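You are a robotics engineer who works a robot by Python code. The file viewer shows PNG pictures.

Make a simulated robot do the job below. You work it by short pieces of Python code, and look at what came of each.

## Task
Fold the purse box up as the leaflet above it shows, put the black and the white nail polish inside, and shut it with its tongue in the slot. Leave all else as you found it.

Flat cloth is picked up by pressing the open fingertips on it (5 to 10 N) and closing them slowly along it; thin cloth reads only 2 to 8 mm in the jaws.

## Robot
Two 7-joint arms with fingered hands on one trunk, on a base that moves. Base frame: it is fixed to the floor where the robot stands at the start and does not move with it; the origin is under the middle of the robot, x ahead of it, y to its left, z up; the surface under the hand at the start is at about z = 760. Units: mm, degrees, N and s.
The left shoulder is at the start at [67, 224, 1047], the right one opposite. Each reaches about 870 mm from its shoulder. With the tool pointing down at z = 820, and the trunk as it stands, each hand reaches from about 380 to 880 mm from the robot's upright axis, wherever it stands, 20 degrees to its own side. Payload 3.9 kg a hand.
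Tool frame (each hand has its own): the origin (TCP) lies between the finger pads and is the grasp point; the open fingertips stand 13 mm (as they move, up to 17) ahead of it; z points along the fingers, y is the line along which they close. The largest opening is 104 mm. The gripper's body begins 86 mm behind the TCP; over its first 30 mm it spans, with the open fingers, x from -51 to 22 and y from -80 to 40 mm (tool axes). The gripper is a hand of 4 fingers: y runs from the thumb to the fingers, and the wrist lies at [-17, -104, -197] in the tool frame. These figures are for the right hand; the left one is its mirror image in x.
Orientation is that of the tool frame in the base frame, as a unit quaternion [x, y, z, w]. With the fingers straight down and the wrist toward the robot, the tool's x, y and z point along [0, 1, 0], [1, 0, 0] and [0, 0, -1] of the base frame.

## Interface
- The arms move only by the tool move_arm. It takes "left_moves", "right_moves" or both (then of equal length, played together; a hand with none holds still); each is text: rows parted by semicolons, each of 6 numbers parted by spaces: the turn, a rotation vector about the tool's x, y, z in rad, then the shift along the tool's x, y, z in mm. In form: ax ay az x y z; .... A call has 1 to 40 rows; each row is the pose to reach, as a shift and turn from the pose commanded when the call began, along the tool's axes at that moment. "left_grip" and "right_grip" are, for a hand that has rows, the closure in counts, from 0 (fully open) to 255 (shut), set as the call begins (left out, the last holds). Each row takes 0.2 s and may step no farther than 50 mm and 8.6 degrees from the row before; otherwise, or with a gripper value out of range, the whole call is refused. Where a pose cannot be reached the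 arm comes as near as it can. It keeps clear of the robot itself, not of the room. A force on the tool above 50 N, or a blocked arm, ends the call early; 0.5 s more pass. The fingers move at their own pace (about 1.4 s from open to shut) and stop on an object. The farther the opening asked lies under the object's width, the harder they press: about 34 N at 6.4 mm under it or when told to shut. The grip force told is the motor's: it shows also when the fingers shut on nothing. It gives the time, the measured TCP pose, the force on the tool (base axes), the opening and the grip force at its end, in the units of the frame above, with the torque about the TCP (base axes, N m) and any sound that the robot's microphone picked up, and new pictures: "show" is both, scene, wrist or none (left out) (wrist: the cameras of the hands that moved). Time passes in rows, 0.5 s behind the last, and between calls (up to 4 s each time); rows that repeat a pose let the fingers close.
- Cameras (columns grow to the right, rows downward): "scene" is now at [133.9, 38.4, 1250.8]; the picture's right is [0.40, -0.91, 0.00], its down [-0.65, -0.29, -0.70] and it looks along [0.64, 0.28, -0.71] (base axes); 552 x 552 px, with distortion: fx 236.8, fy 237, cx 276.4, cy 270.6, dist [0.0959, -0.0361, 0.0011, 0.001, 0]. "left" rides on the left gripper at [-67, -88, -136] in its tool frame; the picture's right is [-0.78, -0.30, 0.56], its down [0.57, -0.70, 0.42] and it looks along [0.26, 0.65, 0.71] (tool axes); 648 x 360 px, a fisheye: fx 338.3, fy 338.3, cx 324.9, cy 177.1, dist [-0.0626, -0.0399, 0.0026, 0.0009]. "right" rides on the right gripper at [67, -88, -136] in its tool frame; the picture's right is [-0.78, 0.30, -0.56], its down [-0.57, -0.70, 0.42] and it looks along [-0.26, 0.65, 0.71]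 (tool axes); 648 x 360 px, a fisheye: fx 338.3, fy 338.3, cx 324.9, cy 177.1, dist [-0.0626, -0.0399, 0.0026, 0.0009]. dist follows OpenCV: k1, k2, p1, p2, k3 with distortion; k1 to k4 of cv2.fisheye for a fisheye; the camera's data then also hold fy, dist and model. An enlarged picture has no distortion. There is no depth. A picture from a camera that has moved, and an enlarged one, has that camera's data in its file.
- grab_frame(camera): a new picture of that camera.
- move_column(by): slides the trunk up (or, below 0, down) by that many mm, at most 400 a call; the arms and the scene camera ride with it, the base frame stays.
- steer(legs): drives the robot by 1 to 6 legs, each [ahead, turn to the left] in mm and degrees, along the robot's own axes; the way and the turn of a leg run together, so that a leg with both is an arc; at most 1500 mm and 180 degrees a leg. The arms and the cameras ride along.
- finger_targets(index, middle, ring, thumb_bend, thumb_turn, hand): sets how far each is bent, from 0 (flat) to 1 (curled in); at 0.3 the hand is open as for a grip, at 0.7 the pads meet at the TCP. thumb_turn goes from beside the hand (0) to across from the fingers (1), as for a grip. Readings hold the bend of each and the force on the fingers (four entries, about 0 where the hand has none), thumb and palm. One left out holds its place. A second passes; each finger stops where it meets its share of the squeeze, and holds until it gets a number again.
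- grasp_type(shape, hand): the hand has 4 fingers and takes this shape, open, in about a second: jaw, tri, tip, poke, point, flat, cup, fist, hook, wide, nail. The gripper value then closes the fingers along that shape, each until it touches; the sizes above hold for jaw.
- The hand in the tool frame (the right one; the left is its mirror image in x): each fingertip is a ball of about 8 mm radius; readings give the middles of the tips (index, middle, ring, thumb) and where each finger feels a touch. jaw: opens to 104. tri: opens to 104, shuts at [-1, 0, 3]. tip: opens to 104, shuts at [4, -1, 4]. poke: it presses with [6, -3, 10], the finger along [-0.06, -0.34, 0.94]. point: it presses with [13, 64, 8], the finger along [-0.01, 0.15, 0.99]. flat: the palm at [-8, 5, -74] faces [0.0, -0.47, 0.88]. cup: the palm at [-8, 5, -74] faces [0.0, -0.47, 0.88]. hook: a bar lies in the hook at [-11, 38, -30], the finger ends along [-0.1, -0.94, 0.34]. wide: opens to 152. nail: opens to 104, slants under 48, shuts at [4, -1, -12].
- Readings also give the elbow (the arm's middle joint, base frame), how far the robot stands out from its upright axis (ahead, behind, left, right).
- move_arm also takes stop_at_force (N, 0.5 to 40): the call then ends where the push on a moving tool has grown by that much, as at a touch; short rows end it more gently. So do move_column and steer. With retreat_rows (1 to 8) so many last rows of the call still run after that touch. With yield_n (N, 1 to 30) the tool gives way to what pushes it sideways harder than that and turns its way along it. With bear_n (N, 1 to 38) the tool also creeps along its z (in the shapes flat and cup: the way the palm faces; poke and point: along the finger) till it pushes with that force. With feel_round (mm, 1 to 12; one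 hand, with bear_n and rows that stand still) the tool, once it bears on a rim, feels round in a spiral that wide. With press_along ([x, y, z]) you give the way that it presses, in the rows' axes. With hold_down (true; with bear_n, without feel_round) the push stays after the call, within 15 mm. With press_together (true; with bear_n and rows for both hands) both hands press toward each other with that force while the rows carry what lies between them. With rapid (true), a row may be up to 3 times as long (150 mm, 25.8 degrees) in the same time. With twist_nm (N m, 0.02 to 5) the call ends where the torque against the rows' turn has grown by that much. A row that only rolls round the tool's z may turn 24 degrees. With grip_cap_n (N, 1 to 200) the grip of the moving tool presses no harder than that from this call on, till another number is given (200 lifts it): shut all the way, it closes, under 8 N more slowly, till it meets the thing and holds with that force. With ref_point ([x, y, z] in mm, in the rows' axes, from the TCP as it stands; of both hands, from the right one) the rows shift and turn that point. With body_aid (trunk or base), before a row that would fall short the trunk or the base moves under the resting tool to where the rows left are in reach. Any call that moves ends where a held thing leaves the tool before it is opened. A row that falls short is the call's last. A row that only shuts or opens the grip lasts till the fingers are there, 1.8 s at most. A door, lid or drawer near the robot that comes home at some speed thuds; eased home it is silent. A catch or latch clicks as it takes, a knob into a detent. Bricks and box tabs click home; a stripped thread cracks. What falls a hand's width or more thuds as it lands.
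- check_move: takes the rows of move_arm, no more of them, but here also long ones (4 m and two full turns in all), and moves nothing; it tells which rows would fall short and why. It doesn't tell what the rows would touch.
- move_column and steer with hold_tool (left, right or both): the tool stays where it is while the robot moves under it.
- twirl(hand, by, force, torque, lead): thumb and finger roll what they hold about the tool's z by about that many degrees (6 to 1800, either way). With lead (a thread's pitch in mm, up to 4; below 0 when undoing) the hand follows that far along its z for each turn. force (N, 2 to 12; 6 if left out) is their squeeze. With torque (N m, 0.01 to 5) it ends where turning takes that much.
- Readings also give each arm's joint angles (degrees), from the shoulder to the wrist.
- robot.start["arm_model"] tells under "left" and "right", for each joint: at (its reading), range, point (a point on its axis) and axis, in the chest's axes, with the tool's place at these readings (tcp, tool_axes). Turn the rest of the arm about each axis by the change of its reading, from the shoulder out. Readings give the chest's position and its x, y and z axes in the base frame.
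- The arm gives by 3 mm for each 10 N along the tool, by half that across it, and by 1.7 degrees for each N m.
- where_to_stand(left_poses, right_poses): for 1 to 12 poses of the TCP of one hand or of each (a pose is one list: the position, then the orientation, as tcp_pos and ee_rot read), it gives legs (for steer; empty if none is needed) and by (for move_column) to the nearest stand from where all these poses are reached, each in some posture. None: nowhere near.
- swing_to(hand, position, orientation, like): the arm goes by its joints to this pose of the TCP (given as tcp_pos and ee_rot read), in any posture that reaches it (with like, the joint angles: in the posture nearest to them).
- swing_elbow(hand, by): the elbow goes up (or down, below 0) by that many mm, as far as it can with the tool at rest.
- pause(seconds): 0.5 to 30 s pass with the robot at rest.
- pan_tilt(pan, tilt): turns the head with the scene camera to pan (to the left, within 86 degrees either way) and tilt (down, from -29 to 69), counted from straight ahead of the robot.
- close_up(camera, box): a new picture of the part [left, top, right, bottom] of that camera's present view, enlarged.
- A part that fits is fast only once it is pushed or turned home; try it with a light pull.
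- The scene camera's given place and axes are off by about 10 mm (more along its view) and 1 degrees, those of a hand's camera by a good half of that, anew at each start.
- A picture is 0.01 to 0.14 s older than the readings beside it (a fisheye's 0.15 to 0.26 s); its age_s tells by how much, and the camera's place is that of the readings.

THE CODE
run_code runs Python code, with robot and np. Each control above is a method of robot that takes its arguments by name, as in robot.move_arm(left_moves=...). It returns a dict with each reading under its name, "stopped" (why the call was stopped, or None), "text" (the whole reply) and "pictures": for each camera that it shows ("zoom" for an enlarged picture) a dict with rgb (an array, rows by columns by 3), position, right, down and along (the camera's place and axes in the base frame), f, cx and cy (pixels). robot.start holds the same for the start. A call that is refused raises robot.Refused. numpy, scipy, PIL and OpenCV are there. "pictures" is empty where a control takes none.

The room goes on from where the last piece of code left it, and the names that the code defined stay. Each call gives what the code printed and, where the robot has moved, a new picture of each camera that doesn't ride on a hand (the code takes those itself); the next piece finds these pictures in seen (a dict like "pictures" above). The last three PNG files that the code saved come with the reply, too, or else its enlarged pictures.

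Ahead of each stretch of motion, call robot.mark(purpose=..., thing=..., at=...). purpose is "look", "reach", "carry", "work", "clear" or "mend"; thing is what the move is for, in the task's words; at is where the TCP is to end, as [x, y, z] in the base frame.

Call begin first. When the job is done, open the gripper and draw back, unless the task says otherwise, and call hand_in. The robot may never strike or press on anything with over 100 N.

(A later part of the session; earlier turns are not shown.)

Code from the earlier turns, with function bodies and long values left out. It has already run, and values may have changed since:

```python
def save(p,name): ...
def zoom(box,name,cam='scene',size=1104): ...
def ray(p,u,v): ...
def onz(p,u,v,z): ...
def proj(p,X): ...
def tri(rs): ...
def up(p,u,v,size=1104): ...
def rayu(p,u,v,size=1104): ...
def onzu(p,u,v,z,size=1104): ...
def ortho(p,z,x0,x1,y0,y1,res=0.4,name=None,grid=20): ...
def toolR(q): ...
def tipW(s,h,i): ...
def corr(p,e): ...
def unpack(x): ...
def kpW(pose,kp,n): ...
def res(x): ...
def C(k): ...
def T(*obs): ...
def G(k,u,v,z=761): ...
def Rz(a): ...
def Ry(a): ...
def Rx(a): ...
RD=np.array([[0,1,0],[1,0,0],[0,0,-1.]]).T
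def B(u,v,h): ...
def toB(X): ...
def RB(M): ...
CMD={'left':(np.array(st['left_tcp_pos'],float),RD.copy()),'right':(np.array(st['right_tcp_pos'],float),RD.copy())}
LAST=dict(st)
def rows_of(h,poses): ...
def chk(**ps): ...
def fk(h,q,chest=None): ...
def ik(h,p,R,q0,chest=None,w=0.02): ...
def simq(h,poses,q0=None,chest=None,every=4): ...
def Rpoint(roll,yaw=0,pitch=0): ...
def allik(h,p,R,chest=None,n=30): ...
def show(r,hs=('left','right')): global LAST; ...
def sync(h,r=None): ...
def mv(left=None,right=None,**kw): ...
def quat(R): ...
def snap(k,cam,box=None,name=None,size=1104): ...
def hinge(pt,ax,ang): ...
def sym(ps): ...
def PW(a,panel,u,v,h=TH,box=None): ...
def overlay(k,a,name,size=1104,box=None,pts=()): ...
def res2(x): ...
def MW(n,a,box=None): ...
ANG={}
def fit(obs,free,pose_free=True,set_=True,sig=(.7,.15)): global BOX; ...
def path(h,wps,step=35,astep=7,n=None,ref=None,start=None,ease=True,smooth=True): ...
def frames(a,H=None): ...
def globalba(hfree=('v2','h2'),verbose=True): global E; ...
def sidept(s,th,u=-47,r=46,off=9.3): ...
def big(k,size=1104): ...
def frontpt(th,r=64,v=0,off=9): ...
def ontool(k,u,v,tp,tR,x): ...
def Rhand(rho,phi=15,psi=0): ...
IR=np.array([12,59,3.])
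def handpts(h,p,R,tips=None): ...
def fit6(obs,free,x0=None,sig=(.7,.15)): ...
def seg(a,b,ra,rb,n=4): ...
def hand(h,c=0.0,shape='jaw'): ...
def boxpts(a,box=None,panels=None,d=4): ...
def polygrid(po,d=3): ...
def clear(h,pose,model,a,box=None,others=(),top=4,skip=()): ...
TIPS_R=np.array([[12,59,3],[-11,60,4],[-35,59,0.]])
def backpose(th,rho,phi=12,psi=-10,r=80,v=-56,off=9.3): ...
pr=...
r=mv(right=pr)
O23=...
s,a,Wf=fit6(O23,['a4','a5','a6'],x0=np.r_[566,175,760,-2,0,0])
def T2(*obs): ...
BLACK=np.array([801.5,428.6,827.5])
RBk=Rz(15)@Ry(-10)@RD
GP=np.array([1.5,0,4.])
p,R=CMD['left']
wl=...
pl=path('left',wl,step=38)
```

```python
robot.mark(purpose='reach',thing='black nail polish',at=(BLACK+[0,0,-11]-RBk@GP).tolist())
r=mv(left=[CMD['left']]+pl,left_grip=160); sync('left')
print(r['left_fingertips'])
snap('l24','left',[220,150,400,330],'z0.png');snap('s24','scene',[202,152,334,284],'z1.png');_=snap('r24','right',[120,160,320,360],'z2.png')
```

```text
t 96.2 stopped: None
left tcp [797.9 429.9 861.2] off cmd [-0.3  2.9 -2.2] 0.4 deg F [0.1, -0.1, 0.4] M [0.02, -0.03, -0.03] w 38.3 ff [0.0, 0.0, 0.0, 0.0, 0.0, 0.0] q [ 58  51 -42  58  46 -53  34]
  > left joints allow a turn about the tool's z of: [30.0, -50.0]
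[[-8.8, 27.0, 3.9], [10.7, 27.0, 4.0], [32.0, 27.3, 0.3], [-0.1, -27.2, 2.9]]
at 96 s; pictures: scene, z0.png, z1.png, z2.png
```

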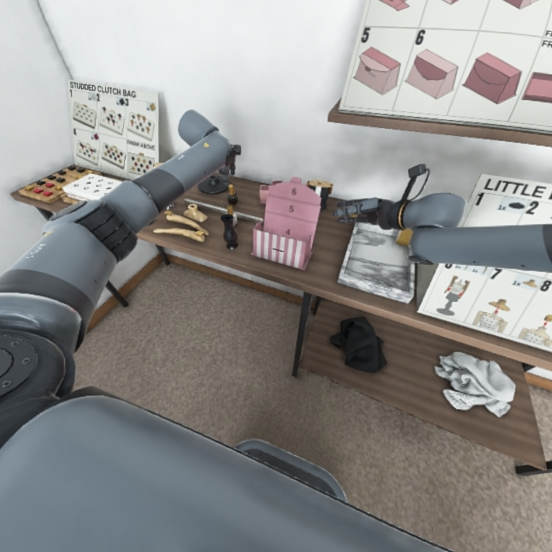

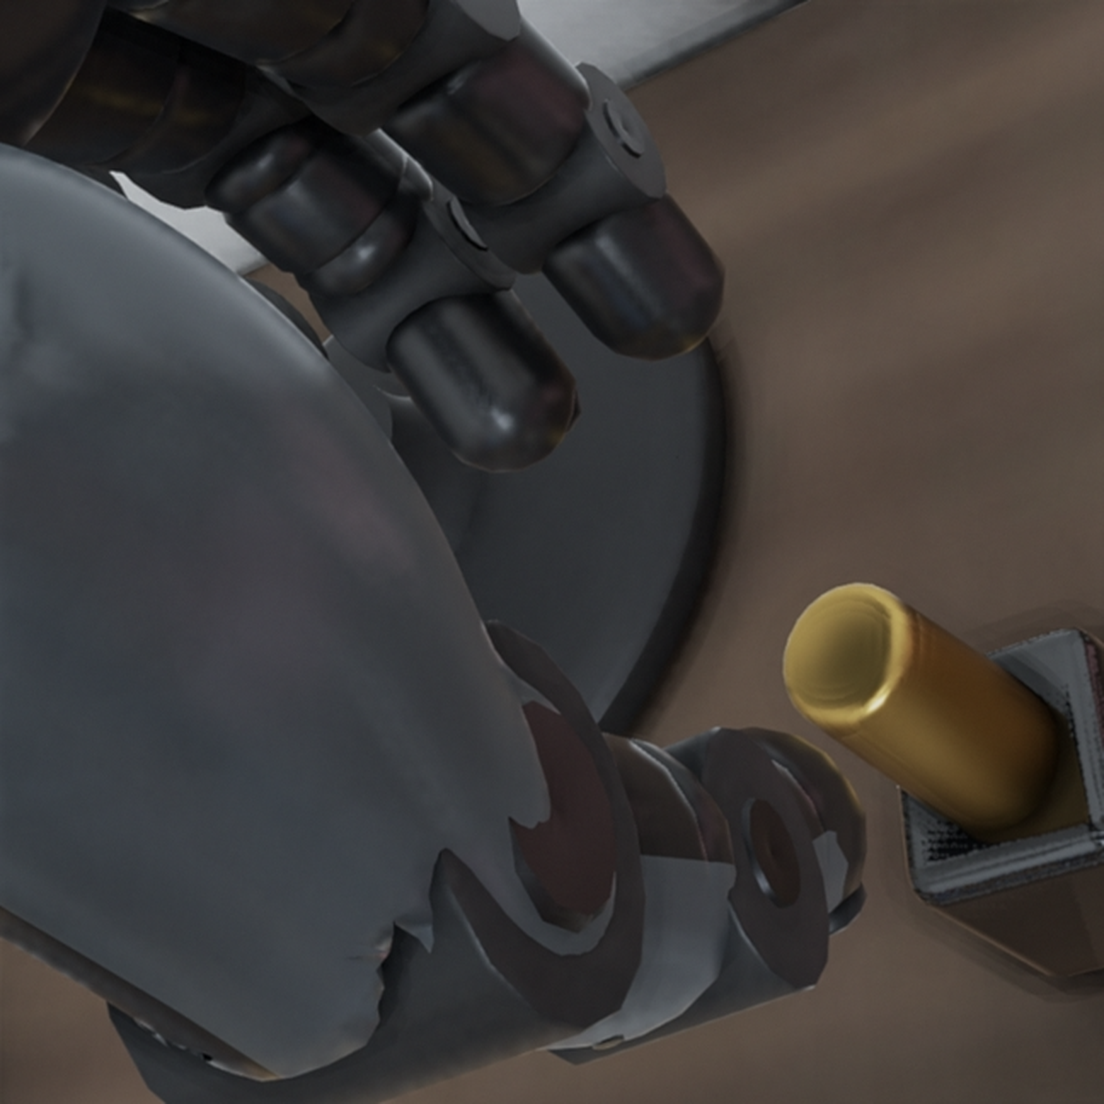

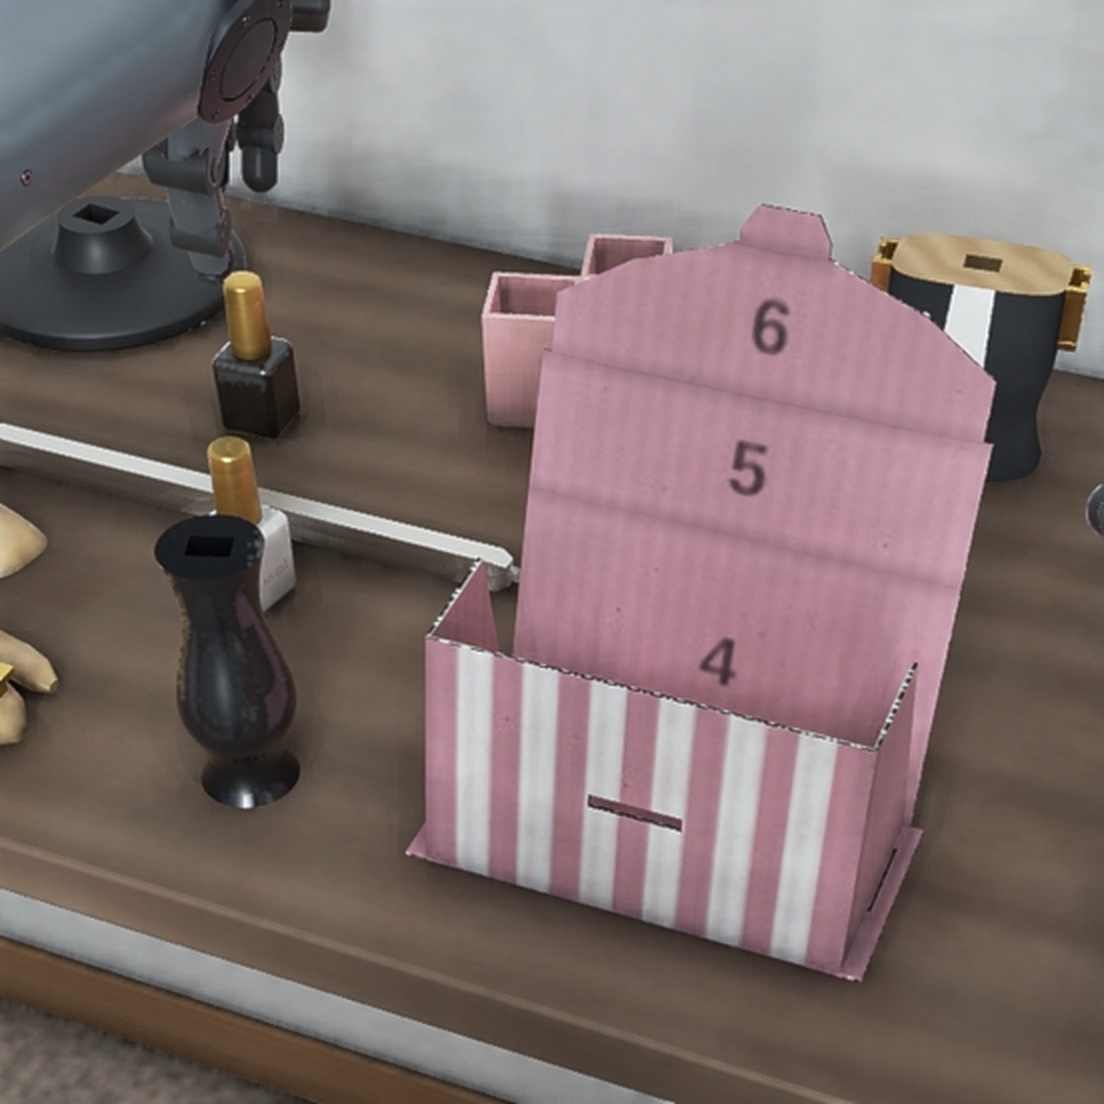

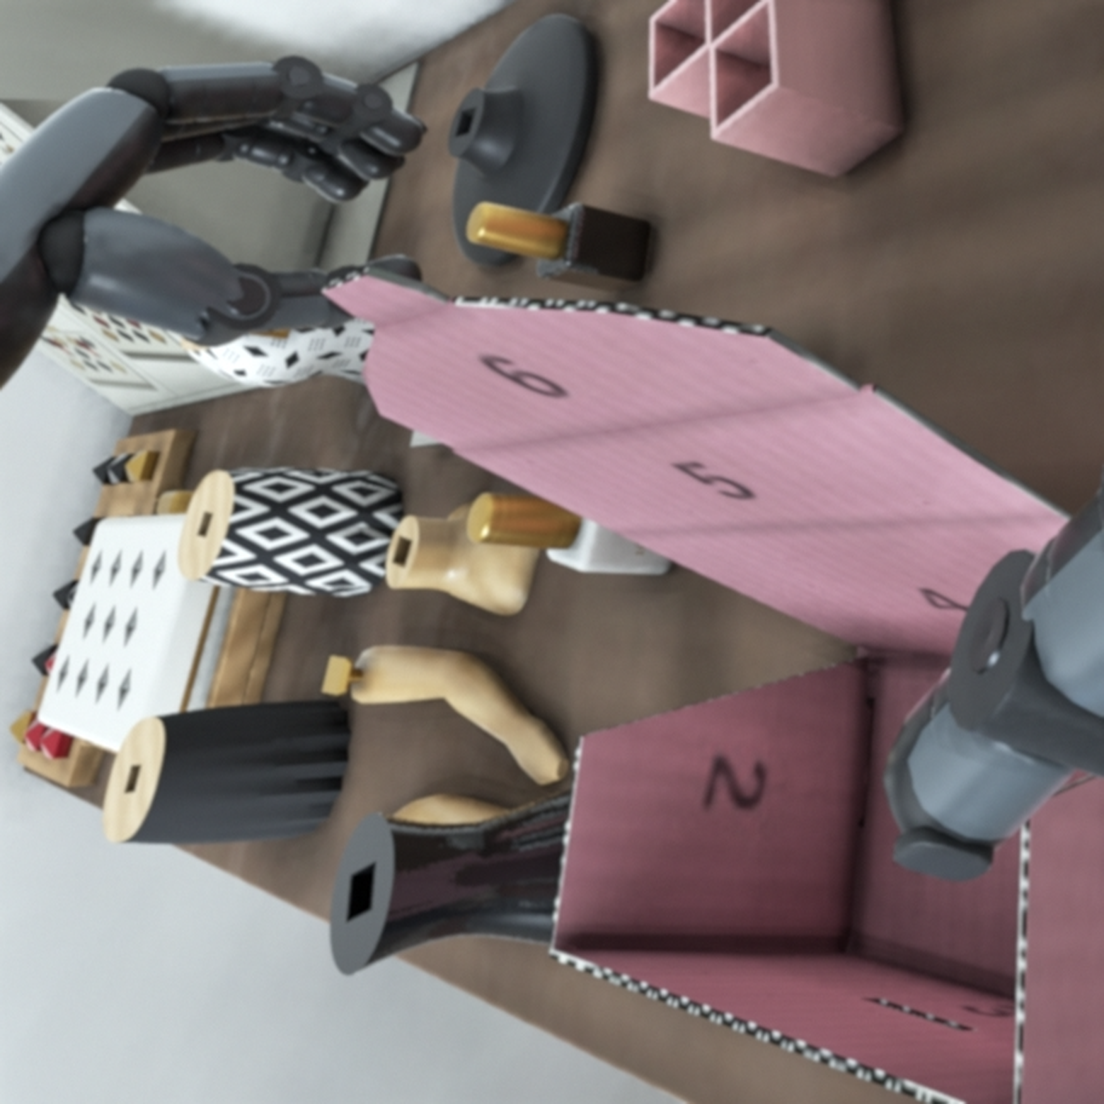

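```python
p=C('l24'); s_=1104/p['rgb'].shape[1]
print('tips proj',((proj(p,[tipW(LAST,'left',i) for i in (0,1,3)])+.5)*s_).round(0))
print('black',G('l24',843,655,827.3),T(('l24',843,655),('r24',478,224),('s24',242,280)))
print('white',T(('r24',480,517),('s24',229,448),('L1',399,544)))
ANG.update(a4=70)
O24={'s24':dict(FF_L=(405,854),FF_R=(860,980),FB_R=(924,830),H2f_R_o=(877,750),H2f_L_o=(426,637),SF_R=(912,662),SF_L=(484,559),F6c_R=(996,383),T5_R=(993,446),F6c_L=(558,291),T5_L=(544,349),TGt_L=(762,207),TGt_R=(822,216),tsf_L_o=(588,795),tsb_R_o=(682,831)),
'r24':dict(SF_L=(584,738),H2f_L_o=(550,953),F6c_R=(768,337),T5_R=(871,392),F6c_L=(381,415),T5_L=(452,453),TGt_L=(322,291),TGt_R=(366,274))}
s=fit(O24,['a3','a4','a5','a6']); print(s.fun.round(1))
```

```text
tips proj [[645. 283.]
 [503. 389.]
 [756. 818.]]
black [799.8 429.  827.3] (array([800.2, 428. , 827.1]), [1.1, 2.1, 2.1])
white (array([688.2, 376.6, 827. ]), [1.7, 1.4, 0.5])
shift [-2.6 -0.9  0.5] box [565.9 174.3 760.2] -1.65 {'a3': np.float64(100.6), 'a4': np.float64(63.9), 'a5': np.float64(18.9), 'a6': np.float64(-11.3)} sd [1.3 0.8 0.2 0.6 0.8 1.8 1.3] cost 22.3/61 max 4.3
[-0.  -4.3  1.2 -2.1 -0.1 -2.5 -2.   0.5  2.   0.2  0.6  1.4  1.   0.7  0.7 -0.1 -0.6  0.6 -0.2  0.5 -0.   1.  -0.3 -1.9 -0.7 -0.5 -0.1 -0.  -0.7  1.2  0.
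  0.5  0.6 -1.8  0.4 -1.1  1.3 -1.  -0.7  3.1 -0.7 -0.1 -0.   0.3 -0.4 -0.1  1.4 -0.4  0.5 -0.3 -0.3  0.3 -0.2 -0.  -0.2 -0.1  1.3  0.2 -0.  -0.   0. ]
at 96 s; pictures: none, as the robot has not moved
```

```python
ANG.update(a3=100.6,a4=69,a5=0,a6=0); BOX=dict(o=np.array([566.5,174.6,760.2]),yaw=-1.8)
BLACK=np.array([800.2,428.8,827.3]); WHITE=np.array([688.5,377.2,827.3]); GP=np.array([1.0,0,4.])
pl=path('left',[(BLACK+[0,0,-11]-RBk@GP,RBk)],step=13)
r=mv(left=pl)
r=mv(left=[CMD['left']],left_grip=255,grip_cap_n=8); print(r['left_fingertips'],r['left_gripper_force'])
snap('l25','left',[220,150,400,330],'z0.png');_=snap('r25','right',[130,170,230,270],'z2.png')
```

```text
t 97.6 stopped: None
left tcp [799.3 428.1 818.3] off cmd [-0.5  0.4 -1.9] 0.3 deg F [0.2, 0.1, -0.9] M [0.01, 0.01, 0.0] w 38.3 ff [0.0, 0.0, 0.0, 0.0, 0.0, 0.0] q [ 56  49 -43  54  44 -49  35]
  > left joints allow a turn about the tool's z of: [30.0, -50.0]
t 99.3 stopped: None
left tcp [799.3 428.  818.4] off cmd [-0.5  0.3 -1.8] 0.2 deg F [0.4, -0.1, -0.3] M [-0.03, 0.02, 0.0] w 9.1 ff [2.3, 2.1, 0.0, 0.0, 4.4, 0.0] q [ 56  49 -43  55  44 -49  35]
  > left_mean force: [0.18, -0.08, 0.39]
  > left_touch: [[-3.6, 6.3, 2.2], [6.1, 6.6, 3.2], -, [-0.5, -8.8, 4.6]]
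  > right_mean force: [-0.11, -0.07, 0.19]
  > left joints allow a turn about the tool's z of: [30.0, -50.0]
[[-8.2, 11.4, 4.2], [10.8, 9.7, 4.4], [30.1, 4.9, 0.0], [-0.9, -15.3, 2.1]] 5.8
at 99 s; pictures: scene, z0.png, z2.png
```

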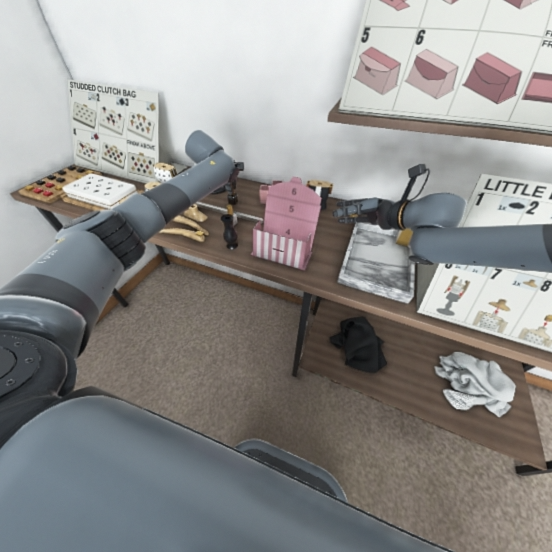

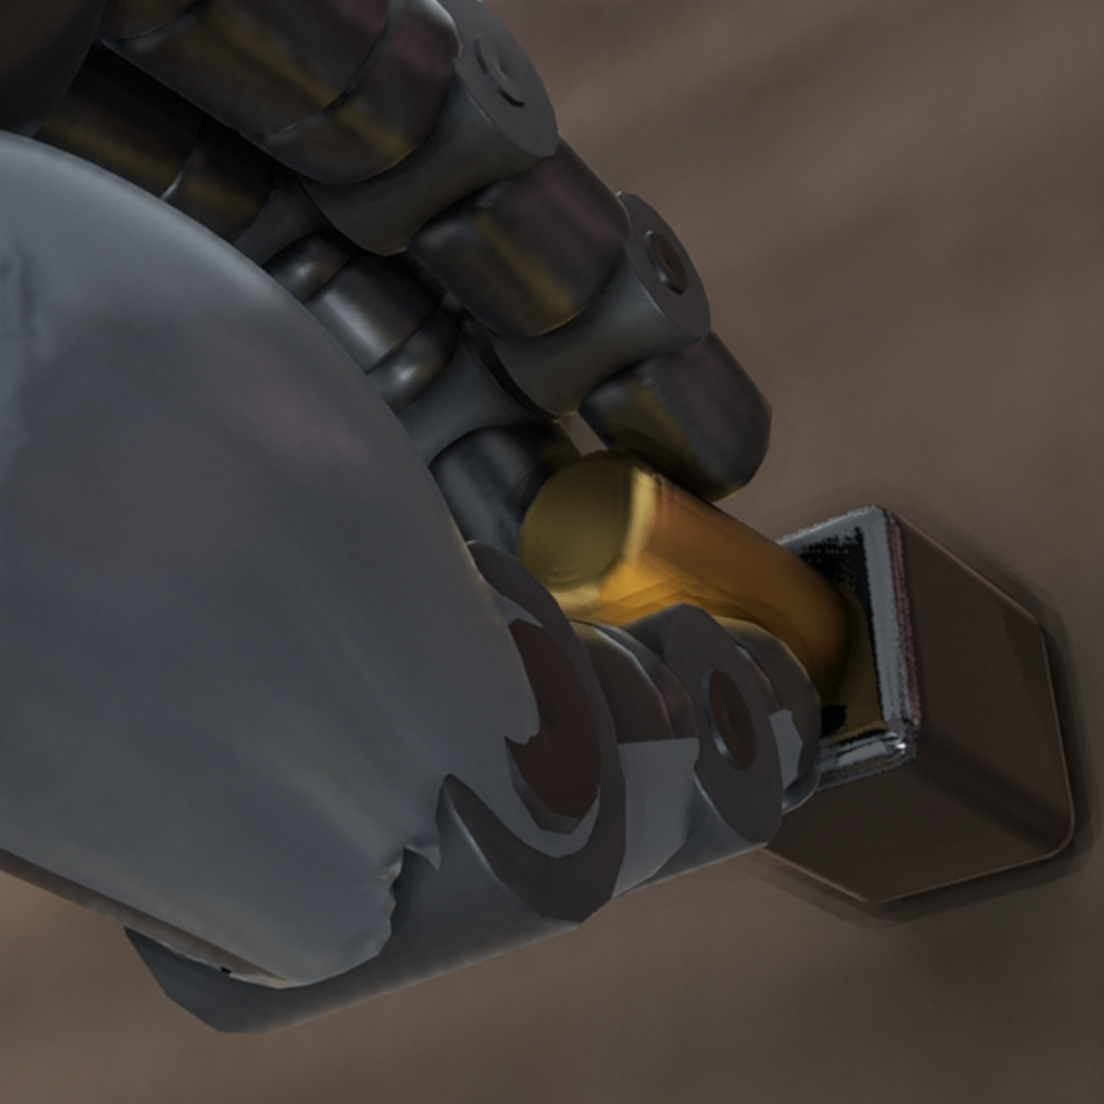

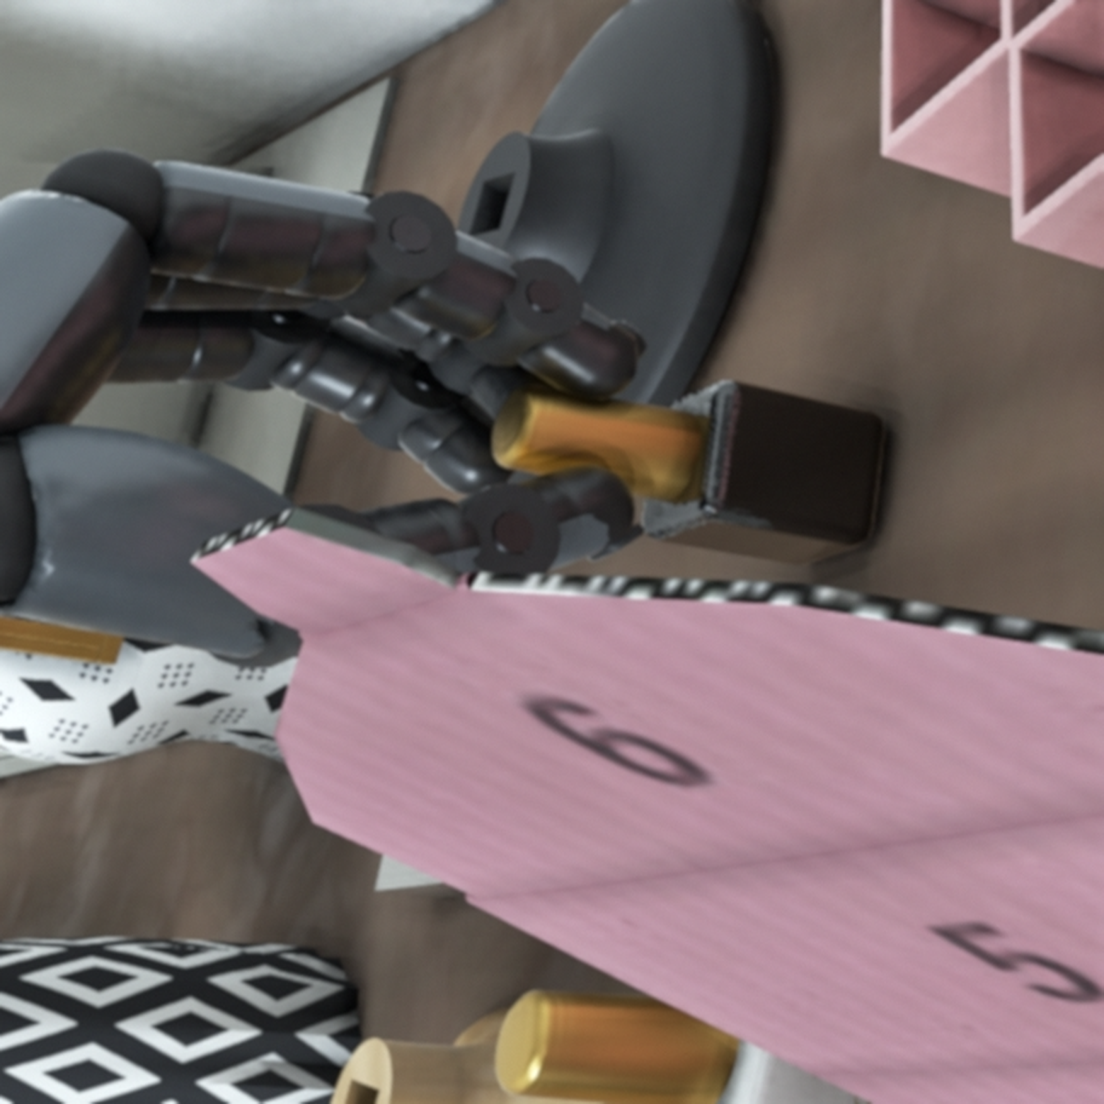

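```python
sync('left'); p,R=CMD['left']
BB=R.T@(np.array([800.2,428.8,760.2])-p)
def bottleclear(po,BB,Rg):
    up_=Rg.T@np.array([0,0,1.]); P=[BB+up_*z for z in (8,20,30)]+[BB+up_*z for z in(45,60)]
    return clear('left',po,(['btl']*5,np.array(P),np.array([19,19,19,8,8.])),ANG,top=2,skip=('floor',))
Rg=R.copy()
def RL(y,t=10): return Rz(y)@Ry(-t)@RD
wl=[(np.array([795,426,805.]),RL(13)),(np.array([755,405,855.]),RL(0)),(np.array([680,350,880.]),RL(-25)),(np.array([624,265,880.]),RL(-55)),(B(46,10,112),RL(-78)),(B(45,-28,96),RL(-82))]
pl=path('left',wl,ref=BB,step=36,astep=6.5)
for po in pl[1::2]: print(po[0]+po[1]@BB,clear('left',po,hand('left',.86),ANG,top=1,others=[(CMD['right'],hand('right'))]),'|',bottleclear(po,BB,Rg))
pd=path('left',[(B(45,-28,2),RL(-82))],ref=BB,start=pl[-1],step=20)
c=chk(left=pl+pd)
if 'short' not in c['text']:
    robot.mark(purpose='carry',thing='black nail polish',at=pd[-1][0].tolist())
    r=mv(left=pl); print(r['left_fingertips'],r['left_gripper_force'])
    snap('l26','left',None,'l.png',1296);snap('s26','scene',[202,152,334,284],'z1.png');_=snap('r26','right',[120,160,320,360],'z2.png')
```

```text
[793.4 425.2 810.5] th3/white 78 | btl/table 39, btl/org 72
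[753.  403.8 856.1] th3/white 80 | btl/white 43, btl/org 81
[713.3 378.1 873.5] th3/white 90 | btl/white 35, btl/post 90
[678.6 348.5 880. ] th3/post 82 | btl/white 42, btl/post 52
[650.2 315.6 880. ] th3/post 68 | btl/post 27, btl/top 60
[628.5 278.9 880. ] ring3/flap 60 | btl/post 29, btl/sideL 33
[618.9 239.2 879. ] ring3/flap 51 | btl/sideL 22, btl/front 33
[613.7 193.8 873.8] ring3/flap 53 | btl/front 27, btl/sideL 45
[610.8 148.6 857.8] ring3/flap 49 | btl/front 15, btl/sideR 34
every row is in reach
left fingertips at the last pose, as now bent (base frame): [[604.0, 133.0, 819.0], [623.0, 136.0, 819.0], [641.0, 144.0, 822.0], [608.0, 159.0, 816.0]]
t 103.6 stopped: None
left tcp [610.5 145.1 915.7] off cmd [ 0.4 -1.1  1.3] 0.2 deg F [-0.6, 0.5, -0.4] M [0.01, -0.01, -0.02] w 7.5 ff [2.5, 2.9, 0.0, 0.0, 4.4, 0.0] q [ 53  53 -27  91 104 -80 -42]
  > left_touch: [[-3.7, 5.0, 3.1], [6.1, 5.3, 4.2], -, [0.1, -8.3, 4.1]]
  > left joints allow a turn about the tool's z of: [130.0, -230.0]
[[-8.2, 11.4, 4.2], [11.0, 9.3, 3.7], [30.5, 3.7, -0.1], [-0.9, -15.3, 2.1]] 5.2
at 104 s; pictures: scene, l.png, z1.png, z2.png
```

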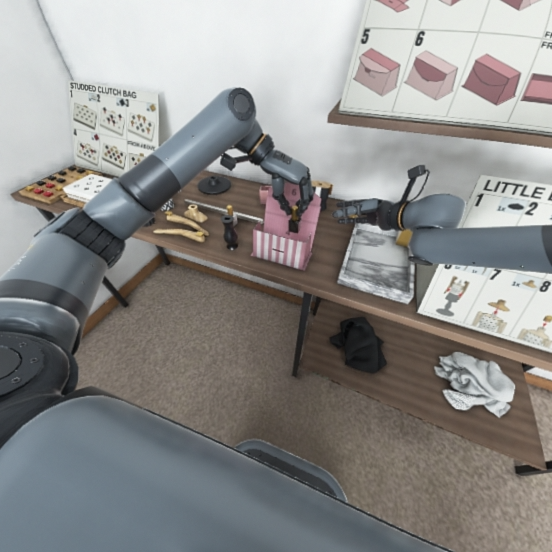

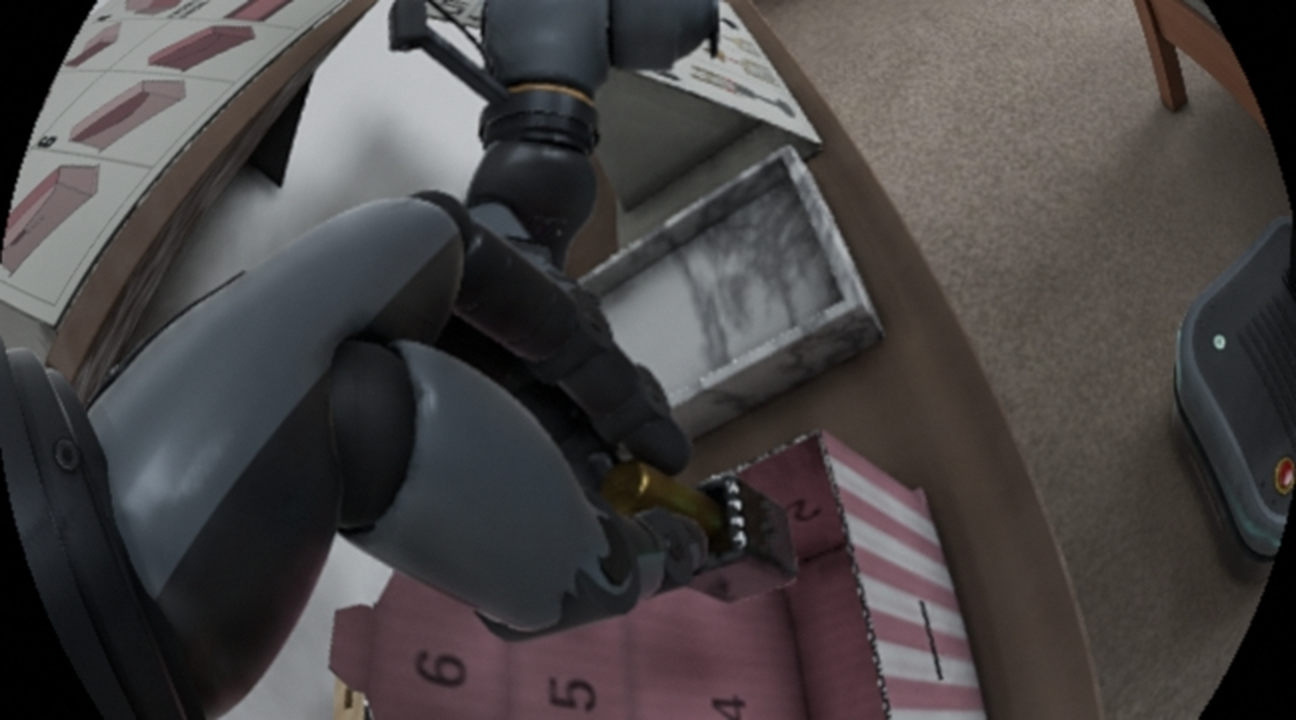

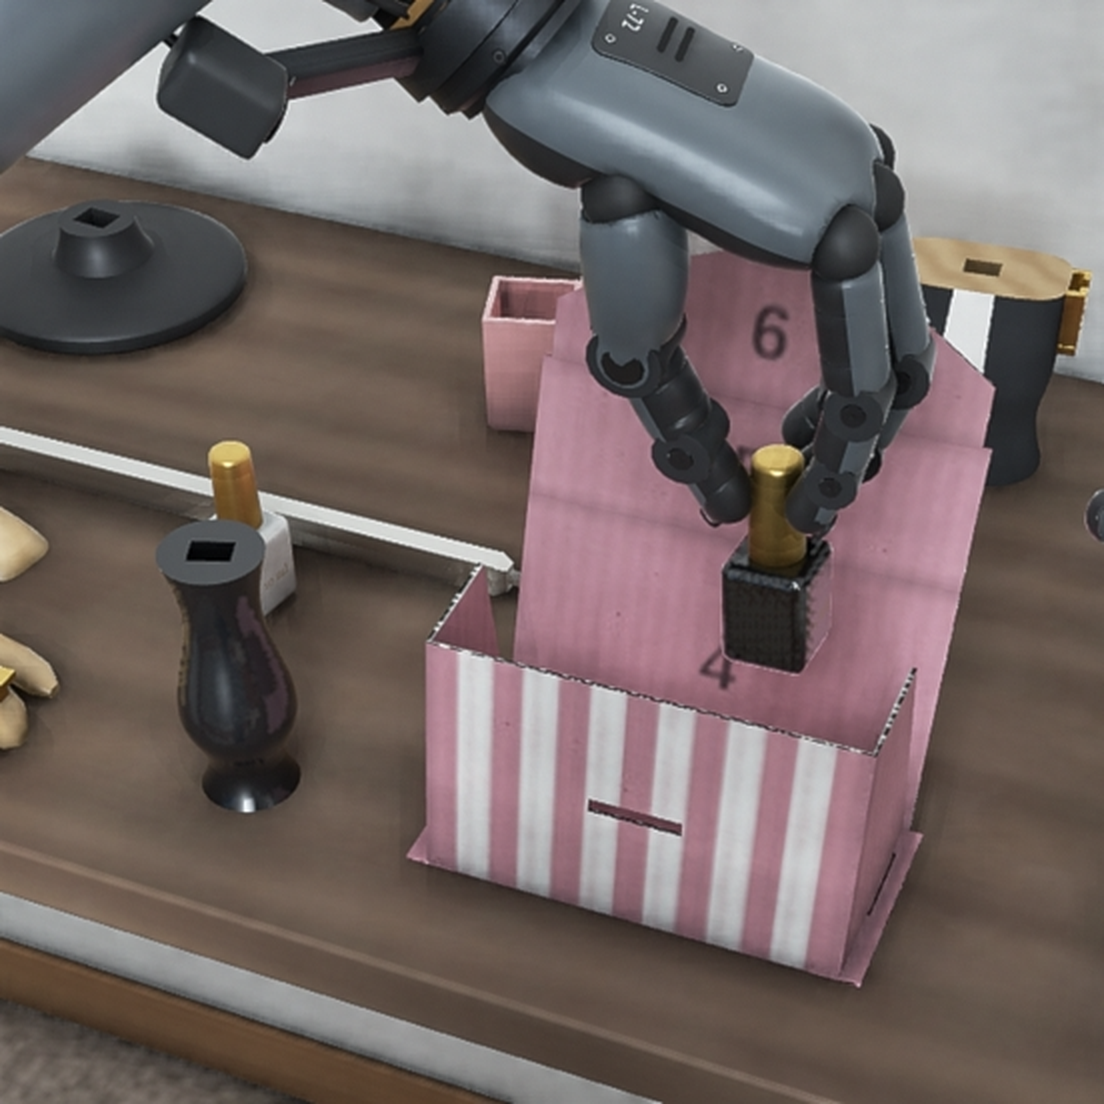

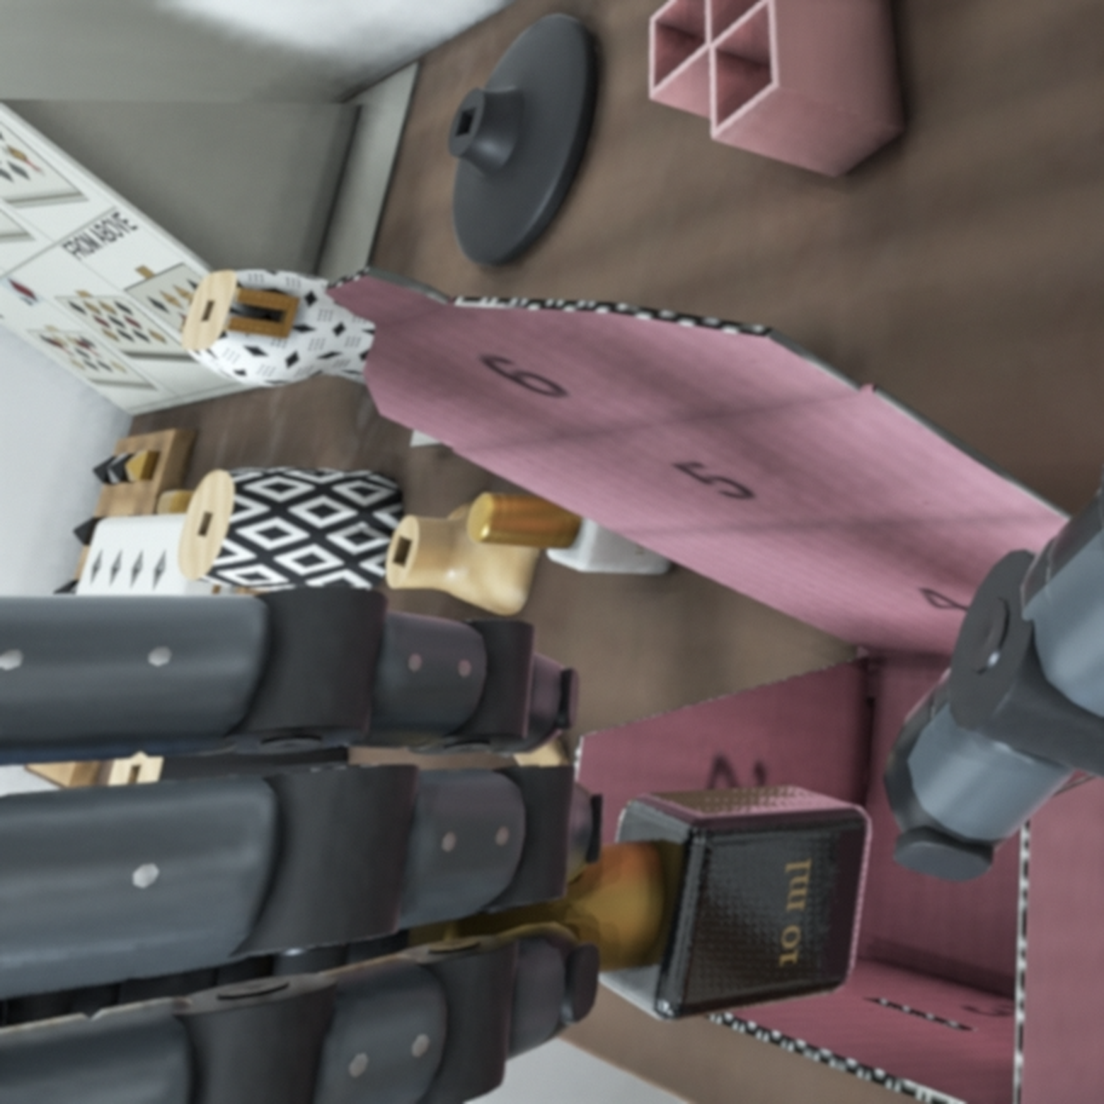

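```python
a_=T(('s26',800,672),('r26',848,990));b_=T(('s26',829,631),('r26',868,815)); c_=T(('s26',803,577),('r26',662,1010)); ct=T2(('s26',777,459,1104),('l26',628,487,1296))
print(toB(a_[0]),a_[1],toB(b_[0]),b_[1],toB(c_[0]),c_[1],'cap',toB(ct[0]),ct[1])
pd=path('left',[(B(45,-28,12),RL(-82))],ref=BB,step=20)
r=mv(left=pd)
pd=path('left',[(B(45,-28,-3),RL(-82))],ref=BB,step=3,ease=False)
r=mv(left=pd,stop_at_force=1.6); print(toB(CMD['left'][0]+CMD['left'][1]@BB))
snap('l27','left',[280,160,480,360],'z0.png');snap('s27','scene',[202,152,334,284],'z1.png');_=snap('r27','right',[120,160,320,360],'z2.png')
```

```text
[ 31.6 -45.4  99.3] [1.9, 1.9] [ 56.9 -46.6  98. ] [1.0, 1.0] [ 34.2 -42.9 132.5] [1.9, 1.9] cap [ 46.4 -27.6 163.3] [0.8, 0.8]
t 105.3 stopped: None
left tcp [611.6 146.4 831.3] off cmd [1.5 0.2 0.9] 0.2 deg F [0.4, 0.6, -0.3] M [0.06, 0.03, -0.03] w 7.5 ff [2.6, 2.9, 0.0, 0.1, 4.5, 0.1] q [ 46  51 -31  90 101 -74 -48]
  > left_touch: [[-3.9, 6.4, 2.8], [7.0, 5.2, 3.4], -, [0.4, -8.5, 4.1]]
  > left joints allow a turn about the tool's z of: [130.0, -200.0]
t 106.9 stopped: stopped in row 6 (left hand): the force on the tool changed by as much as was asked; the commanded pose now lies on the row's line, as far along as the tool got
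left tcp [609.6 143.7 821.7] off cmd [-0.5 -2.5  6.3] 0.2 deg F [-0.9, 0.0, -1.1] M [0.03, -0.02, 0.04] w 7.6 ff [2.6, 3.3, 0.1, 0.1, 5.1, 0.0] q [ 46  50 -31  90 101 -73 -48]
  > left_touch: [[-3.8, 6.3, 2.5], [6.8, 5.8, 4.0], -, [-0.4, -7.8, 3.8]]
  > left joints allow a turn about the tool's z of: [130.0, -200.0]
  > stopped in row 6 (left hand): the force on the tool changed by as much as was asked; the commanded pose now lies on the row's line, as far along as the tool got
[ 44.5 -30.7   3.3]
at 107 s; pictures: scene, z0.png, z1.png, z2.png
```

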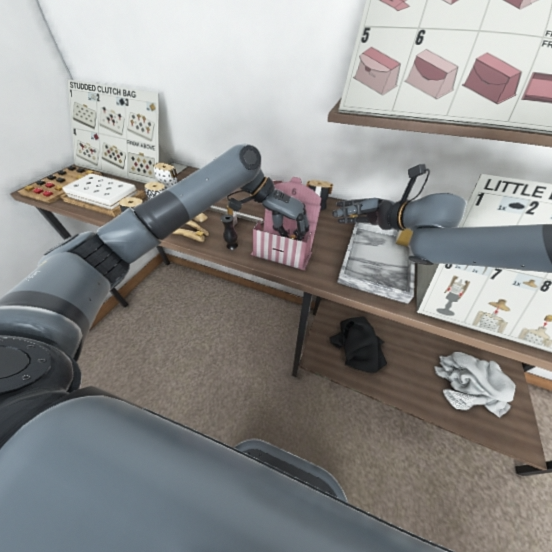

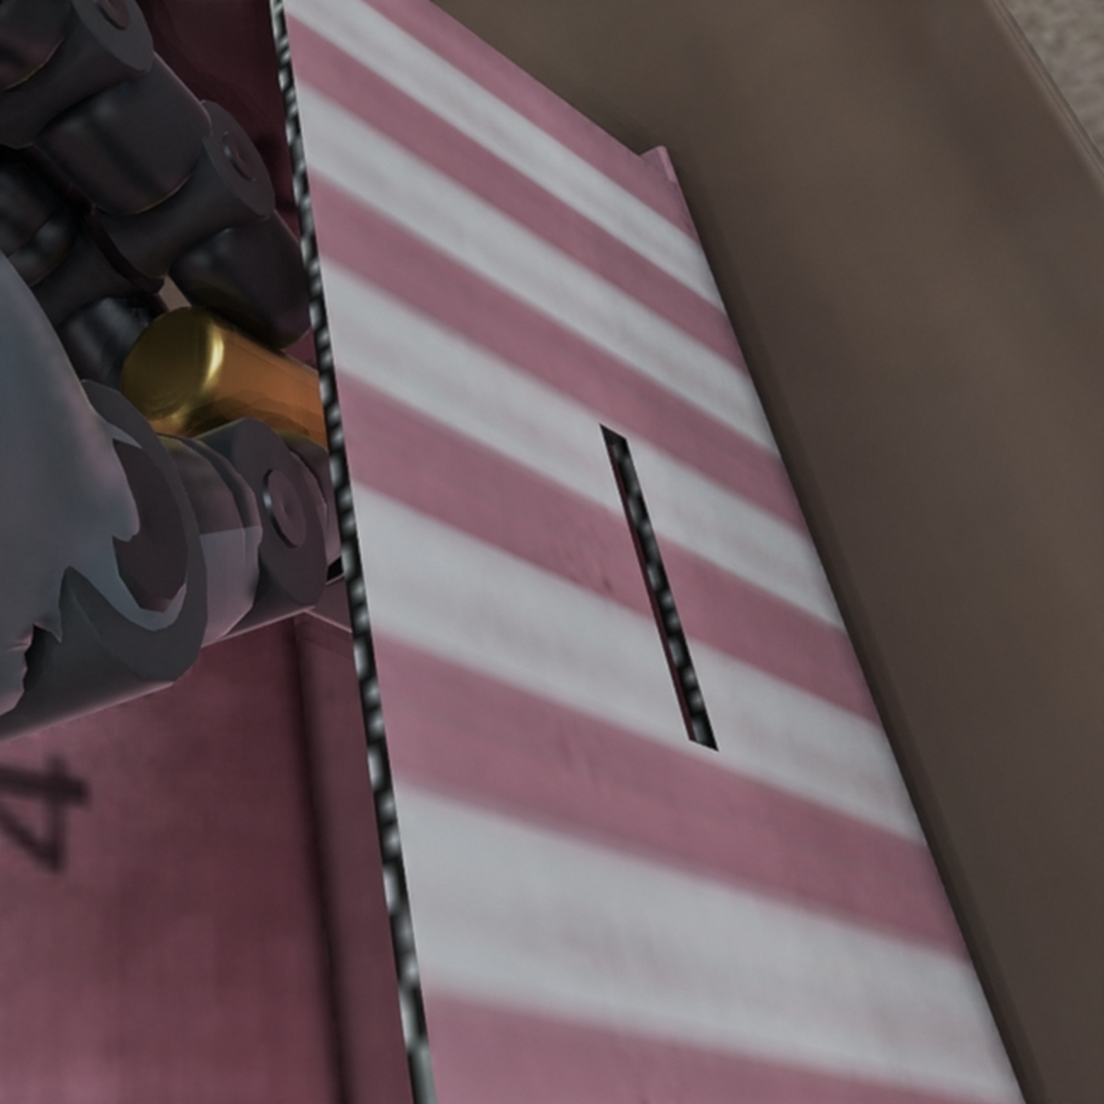

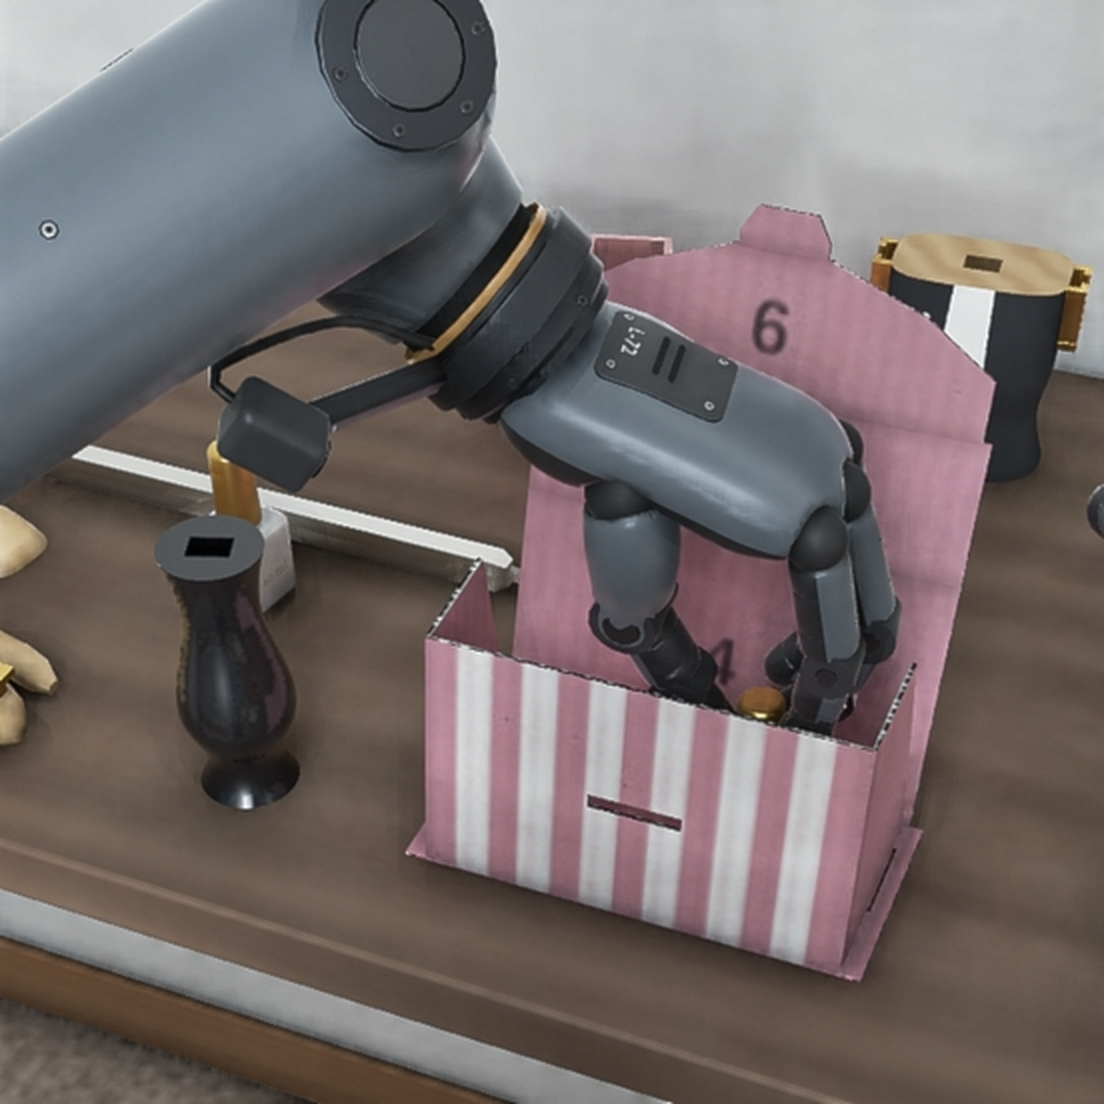

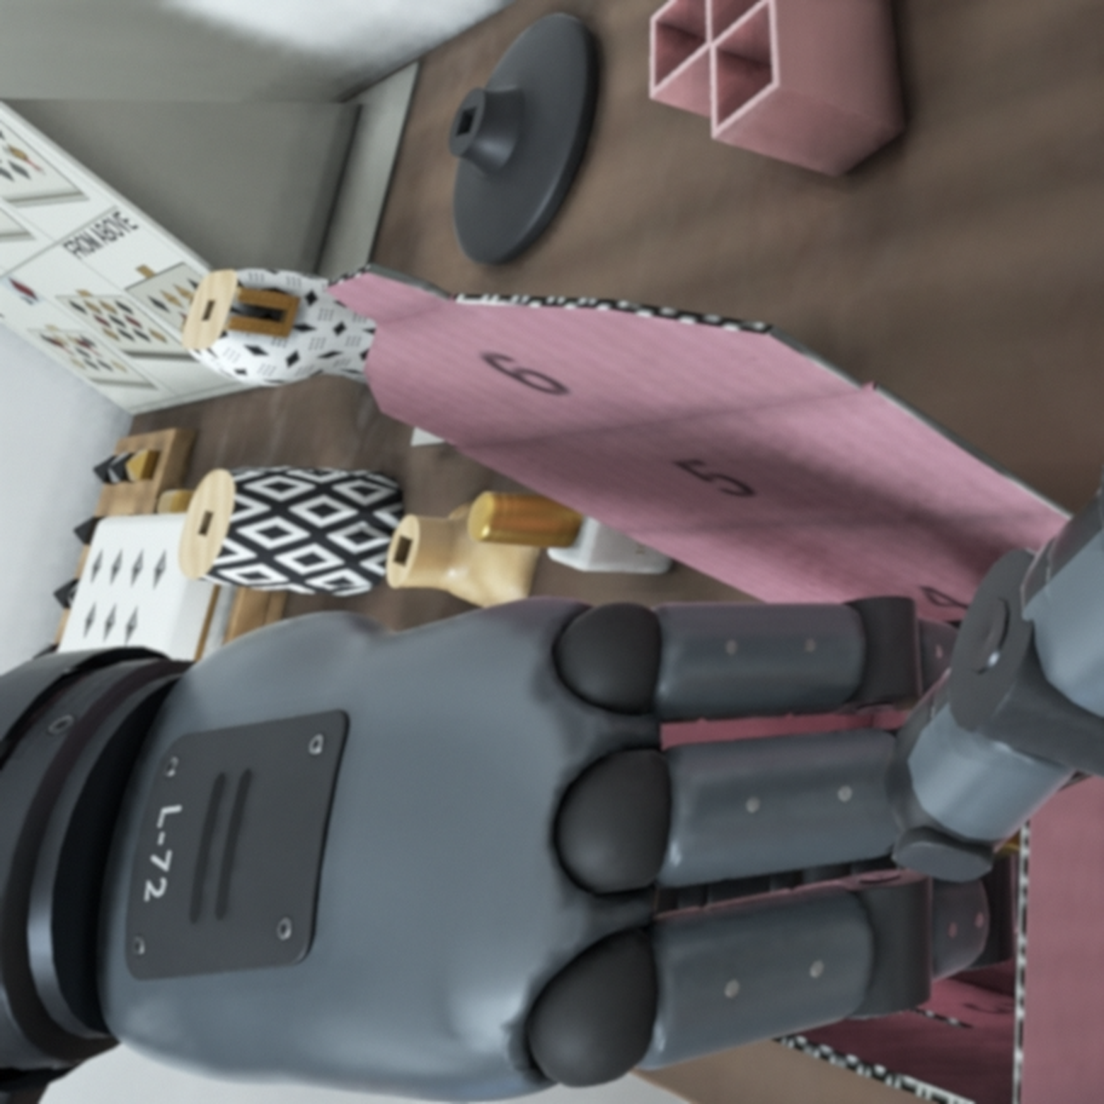

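```python
p,R=CMD['left']; RW=Rz(-8)@RD
wl=[(p+[0,0,30],R,18),(p+[0,8,70],R),(np.array([622,235,912.]),RL(-58,6)),(np.array([662,330,910.]),RL(-25,2)),(WHITE+[-3,-3,45]-RW@GP,RW),(WHITE+[0,0,22]-RW@GP,RW)]
pl=path('left',wl,step=36,astep=7)
for po in pl[1::2]: print(po[0],clear('left',po,hand('left',.74),ANG,top=3))
pd=path('left',[(WHITE+[0,0,-11]-RW@GP,RW)],start=pl[-1],step=13)
print(clear('left',pd[-1],hand('left',.7),ANG,top=4))
c=chk(left=pl+pd)
if 'short' not in c['text']:
    robot.mark(purpose='clear',thing='black nail polish',at=(p+[0,8,70]).tolist())
    r=mv(left=[CMD['left']],left_grip=188)
    robot.mark(purpose='reach',thing='white nail polish',at=pd[-1][0].tolist())
    r=mv(left=pl); sync('left'); print(r['left_fingertips'])
    snap('l28','left',[220,150,400,330],'z0.png');snap('s28','scene',[202,152,334,284],'z1.png');_=snap('r28','right',[140,200,340,400-40],'z2.png')
```

```text
[609.6 143.7 845.5] th3/front 14, idx3/sideR 14, ring3/back 23
[610.  158.3 896.8] ring3/top 41, ring3/flap 41, th3/front 41
[616.3 205.1 909.7] ring3/flap 38, ring3/top 39, ring2/tongue 46
[626.2 250.5 912. ] ring3/flap 31, ring3/top 32, th3/post 55
[641.6 288.8 911.4] mid3/top 42, th3/post 43, mid3/flap 43
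[659.5 324.8 910.2] th3/post 45, idx3/top 57, idx2/flap 58
[678.5 362.4 893.3] th3/post 52, mid3/white 54, idx2/flap 91
[688.  376.  857.1] mid3/white 17, th2/post 54, mid3/table 85
th3/white -2, th1/post 48, mid3/table 48, idx2/org 82
every row is in reach
left fingertips at the last pose, as now bent (base frame): [[698.0, 368.0, 817.0], [699.0, 388.0, 817.0], [697.0, 407.0, 821.0], [674.0, 380.0, 818.0]]
t 108.3 stopped: None
left tcp [609.6 143.8 821.9] off cmd [0.  0.1 0.2] 0.0 deg F [0.4, 0.1, -0.1] M [-0.01, 0.02, 0.0] w 26.6 ff [0.0, 0.1, 0.0, 0.0, 0.1, 0.0] q [ 46  51 -31  90 101 -73 -48]
  > left_mean force: [-0.15, -0.05, 0.25]
  > right_mean force: [-0.19, 0.12, 0.21]
  > left joints allow a turn about the tool's z of: [130.0, -200.0]
t 112.1 stopped: None
left tcp [688.8 377.4 854.9] off cmd [0.4 1.2 1.6] 0.2 deg F [1.1, -0.5, -0.2] M [0.03, 0.03, -0.04] w 27.0 ff [0.0, 0.1, 0.0, 0.1, 0.1, 0.1] q [ 45  67 -35  88  67 -62  17]
  > left joints allow a turn about the tool's z of: [60.0, -120.0]
[[-8.9, 21.1, 3.8], [11.3, 21.9, 3.9], [31.3, 21.1, 0.3], [0.1, -21.6, 2.5]]
at 112 s; pictures: scene, z0.png, z1.png, z2.png
```

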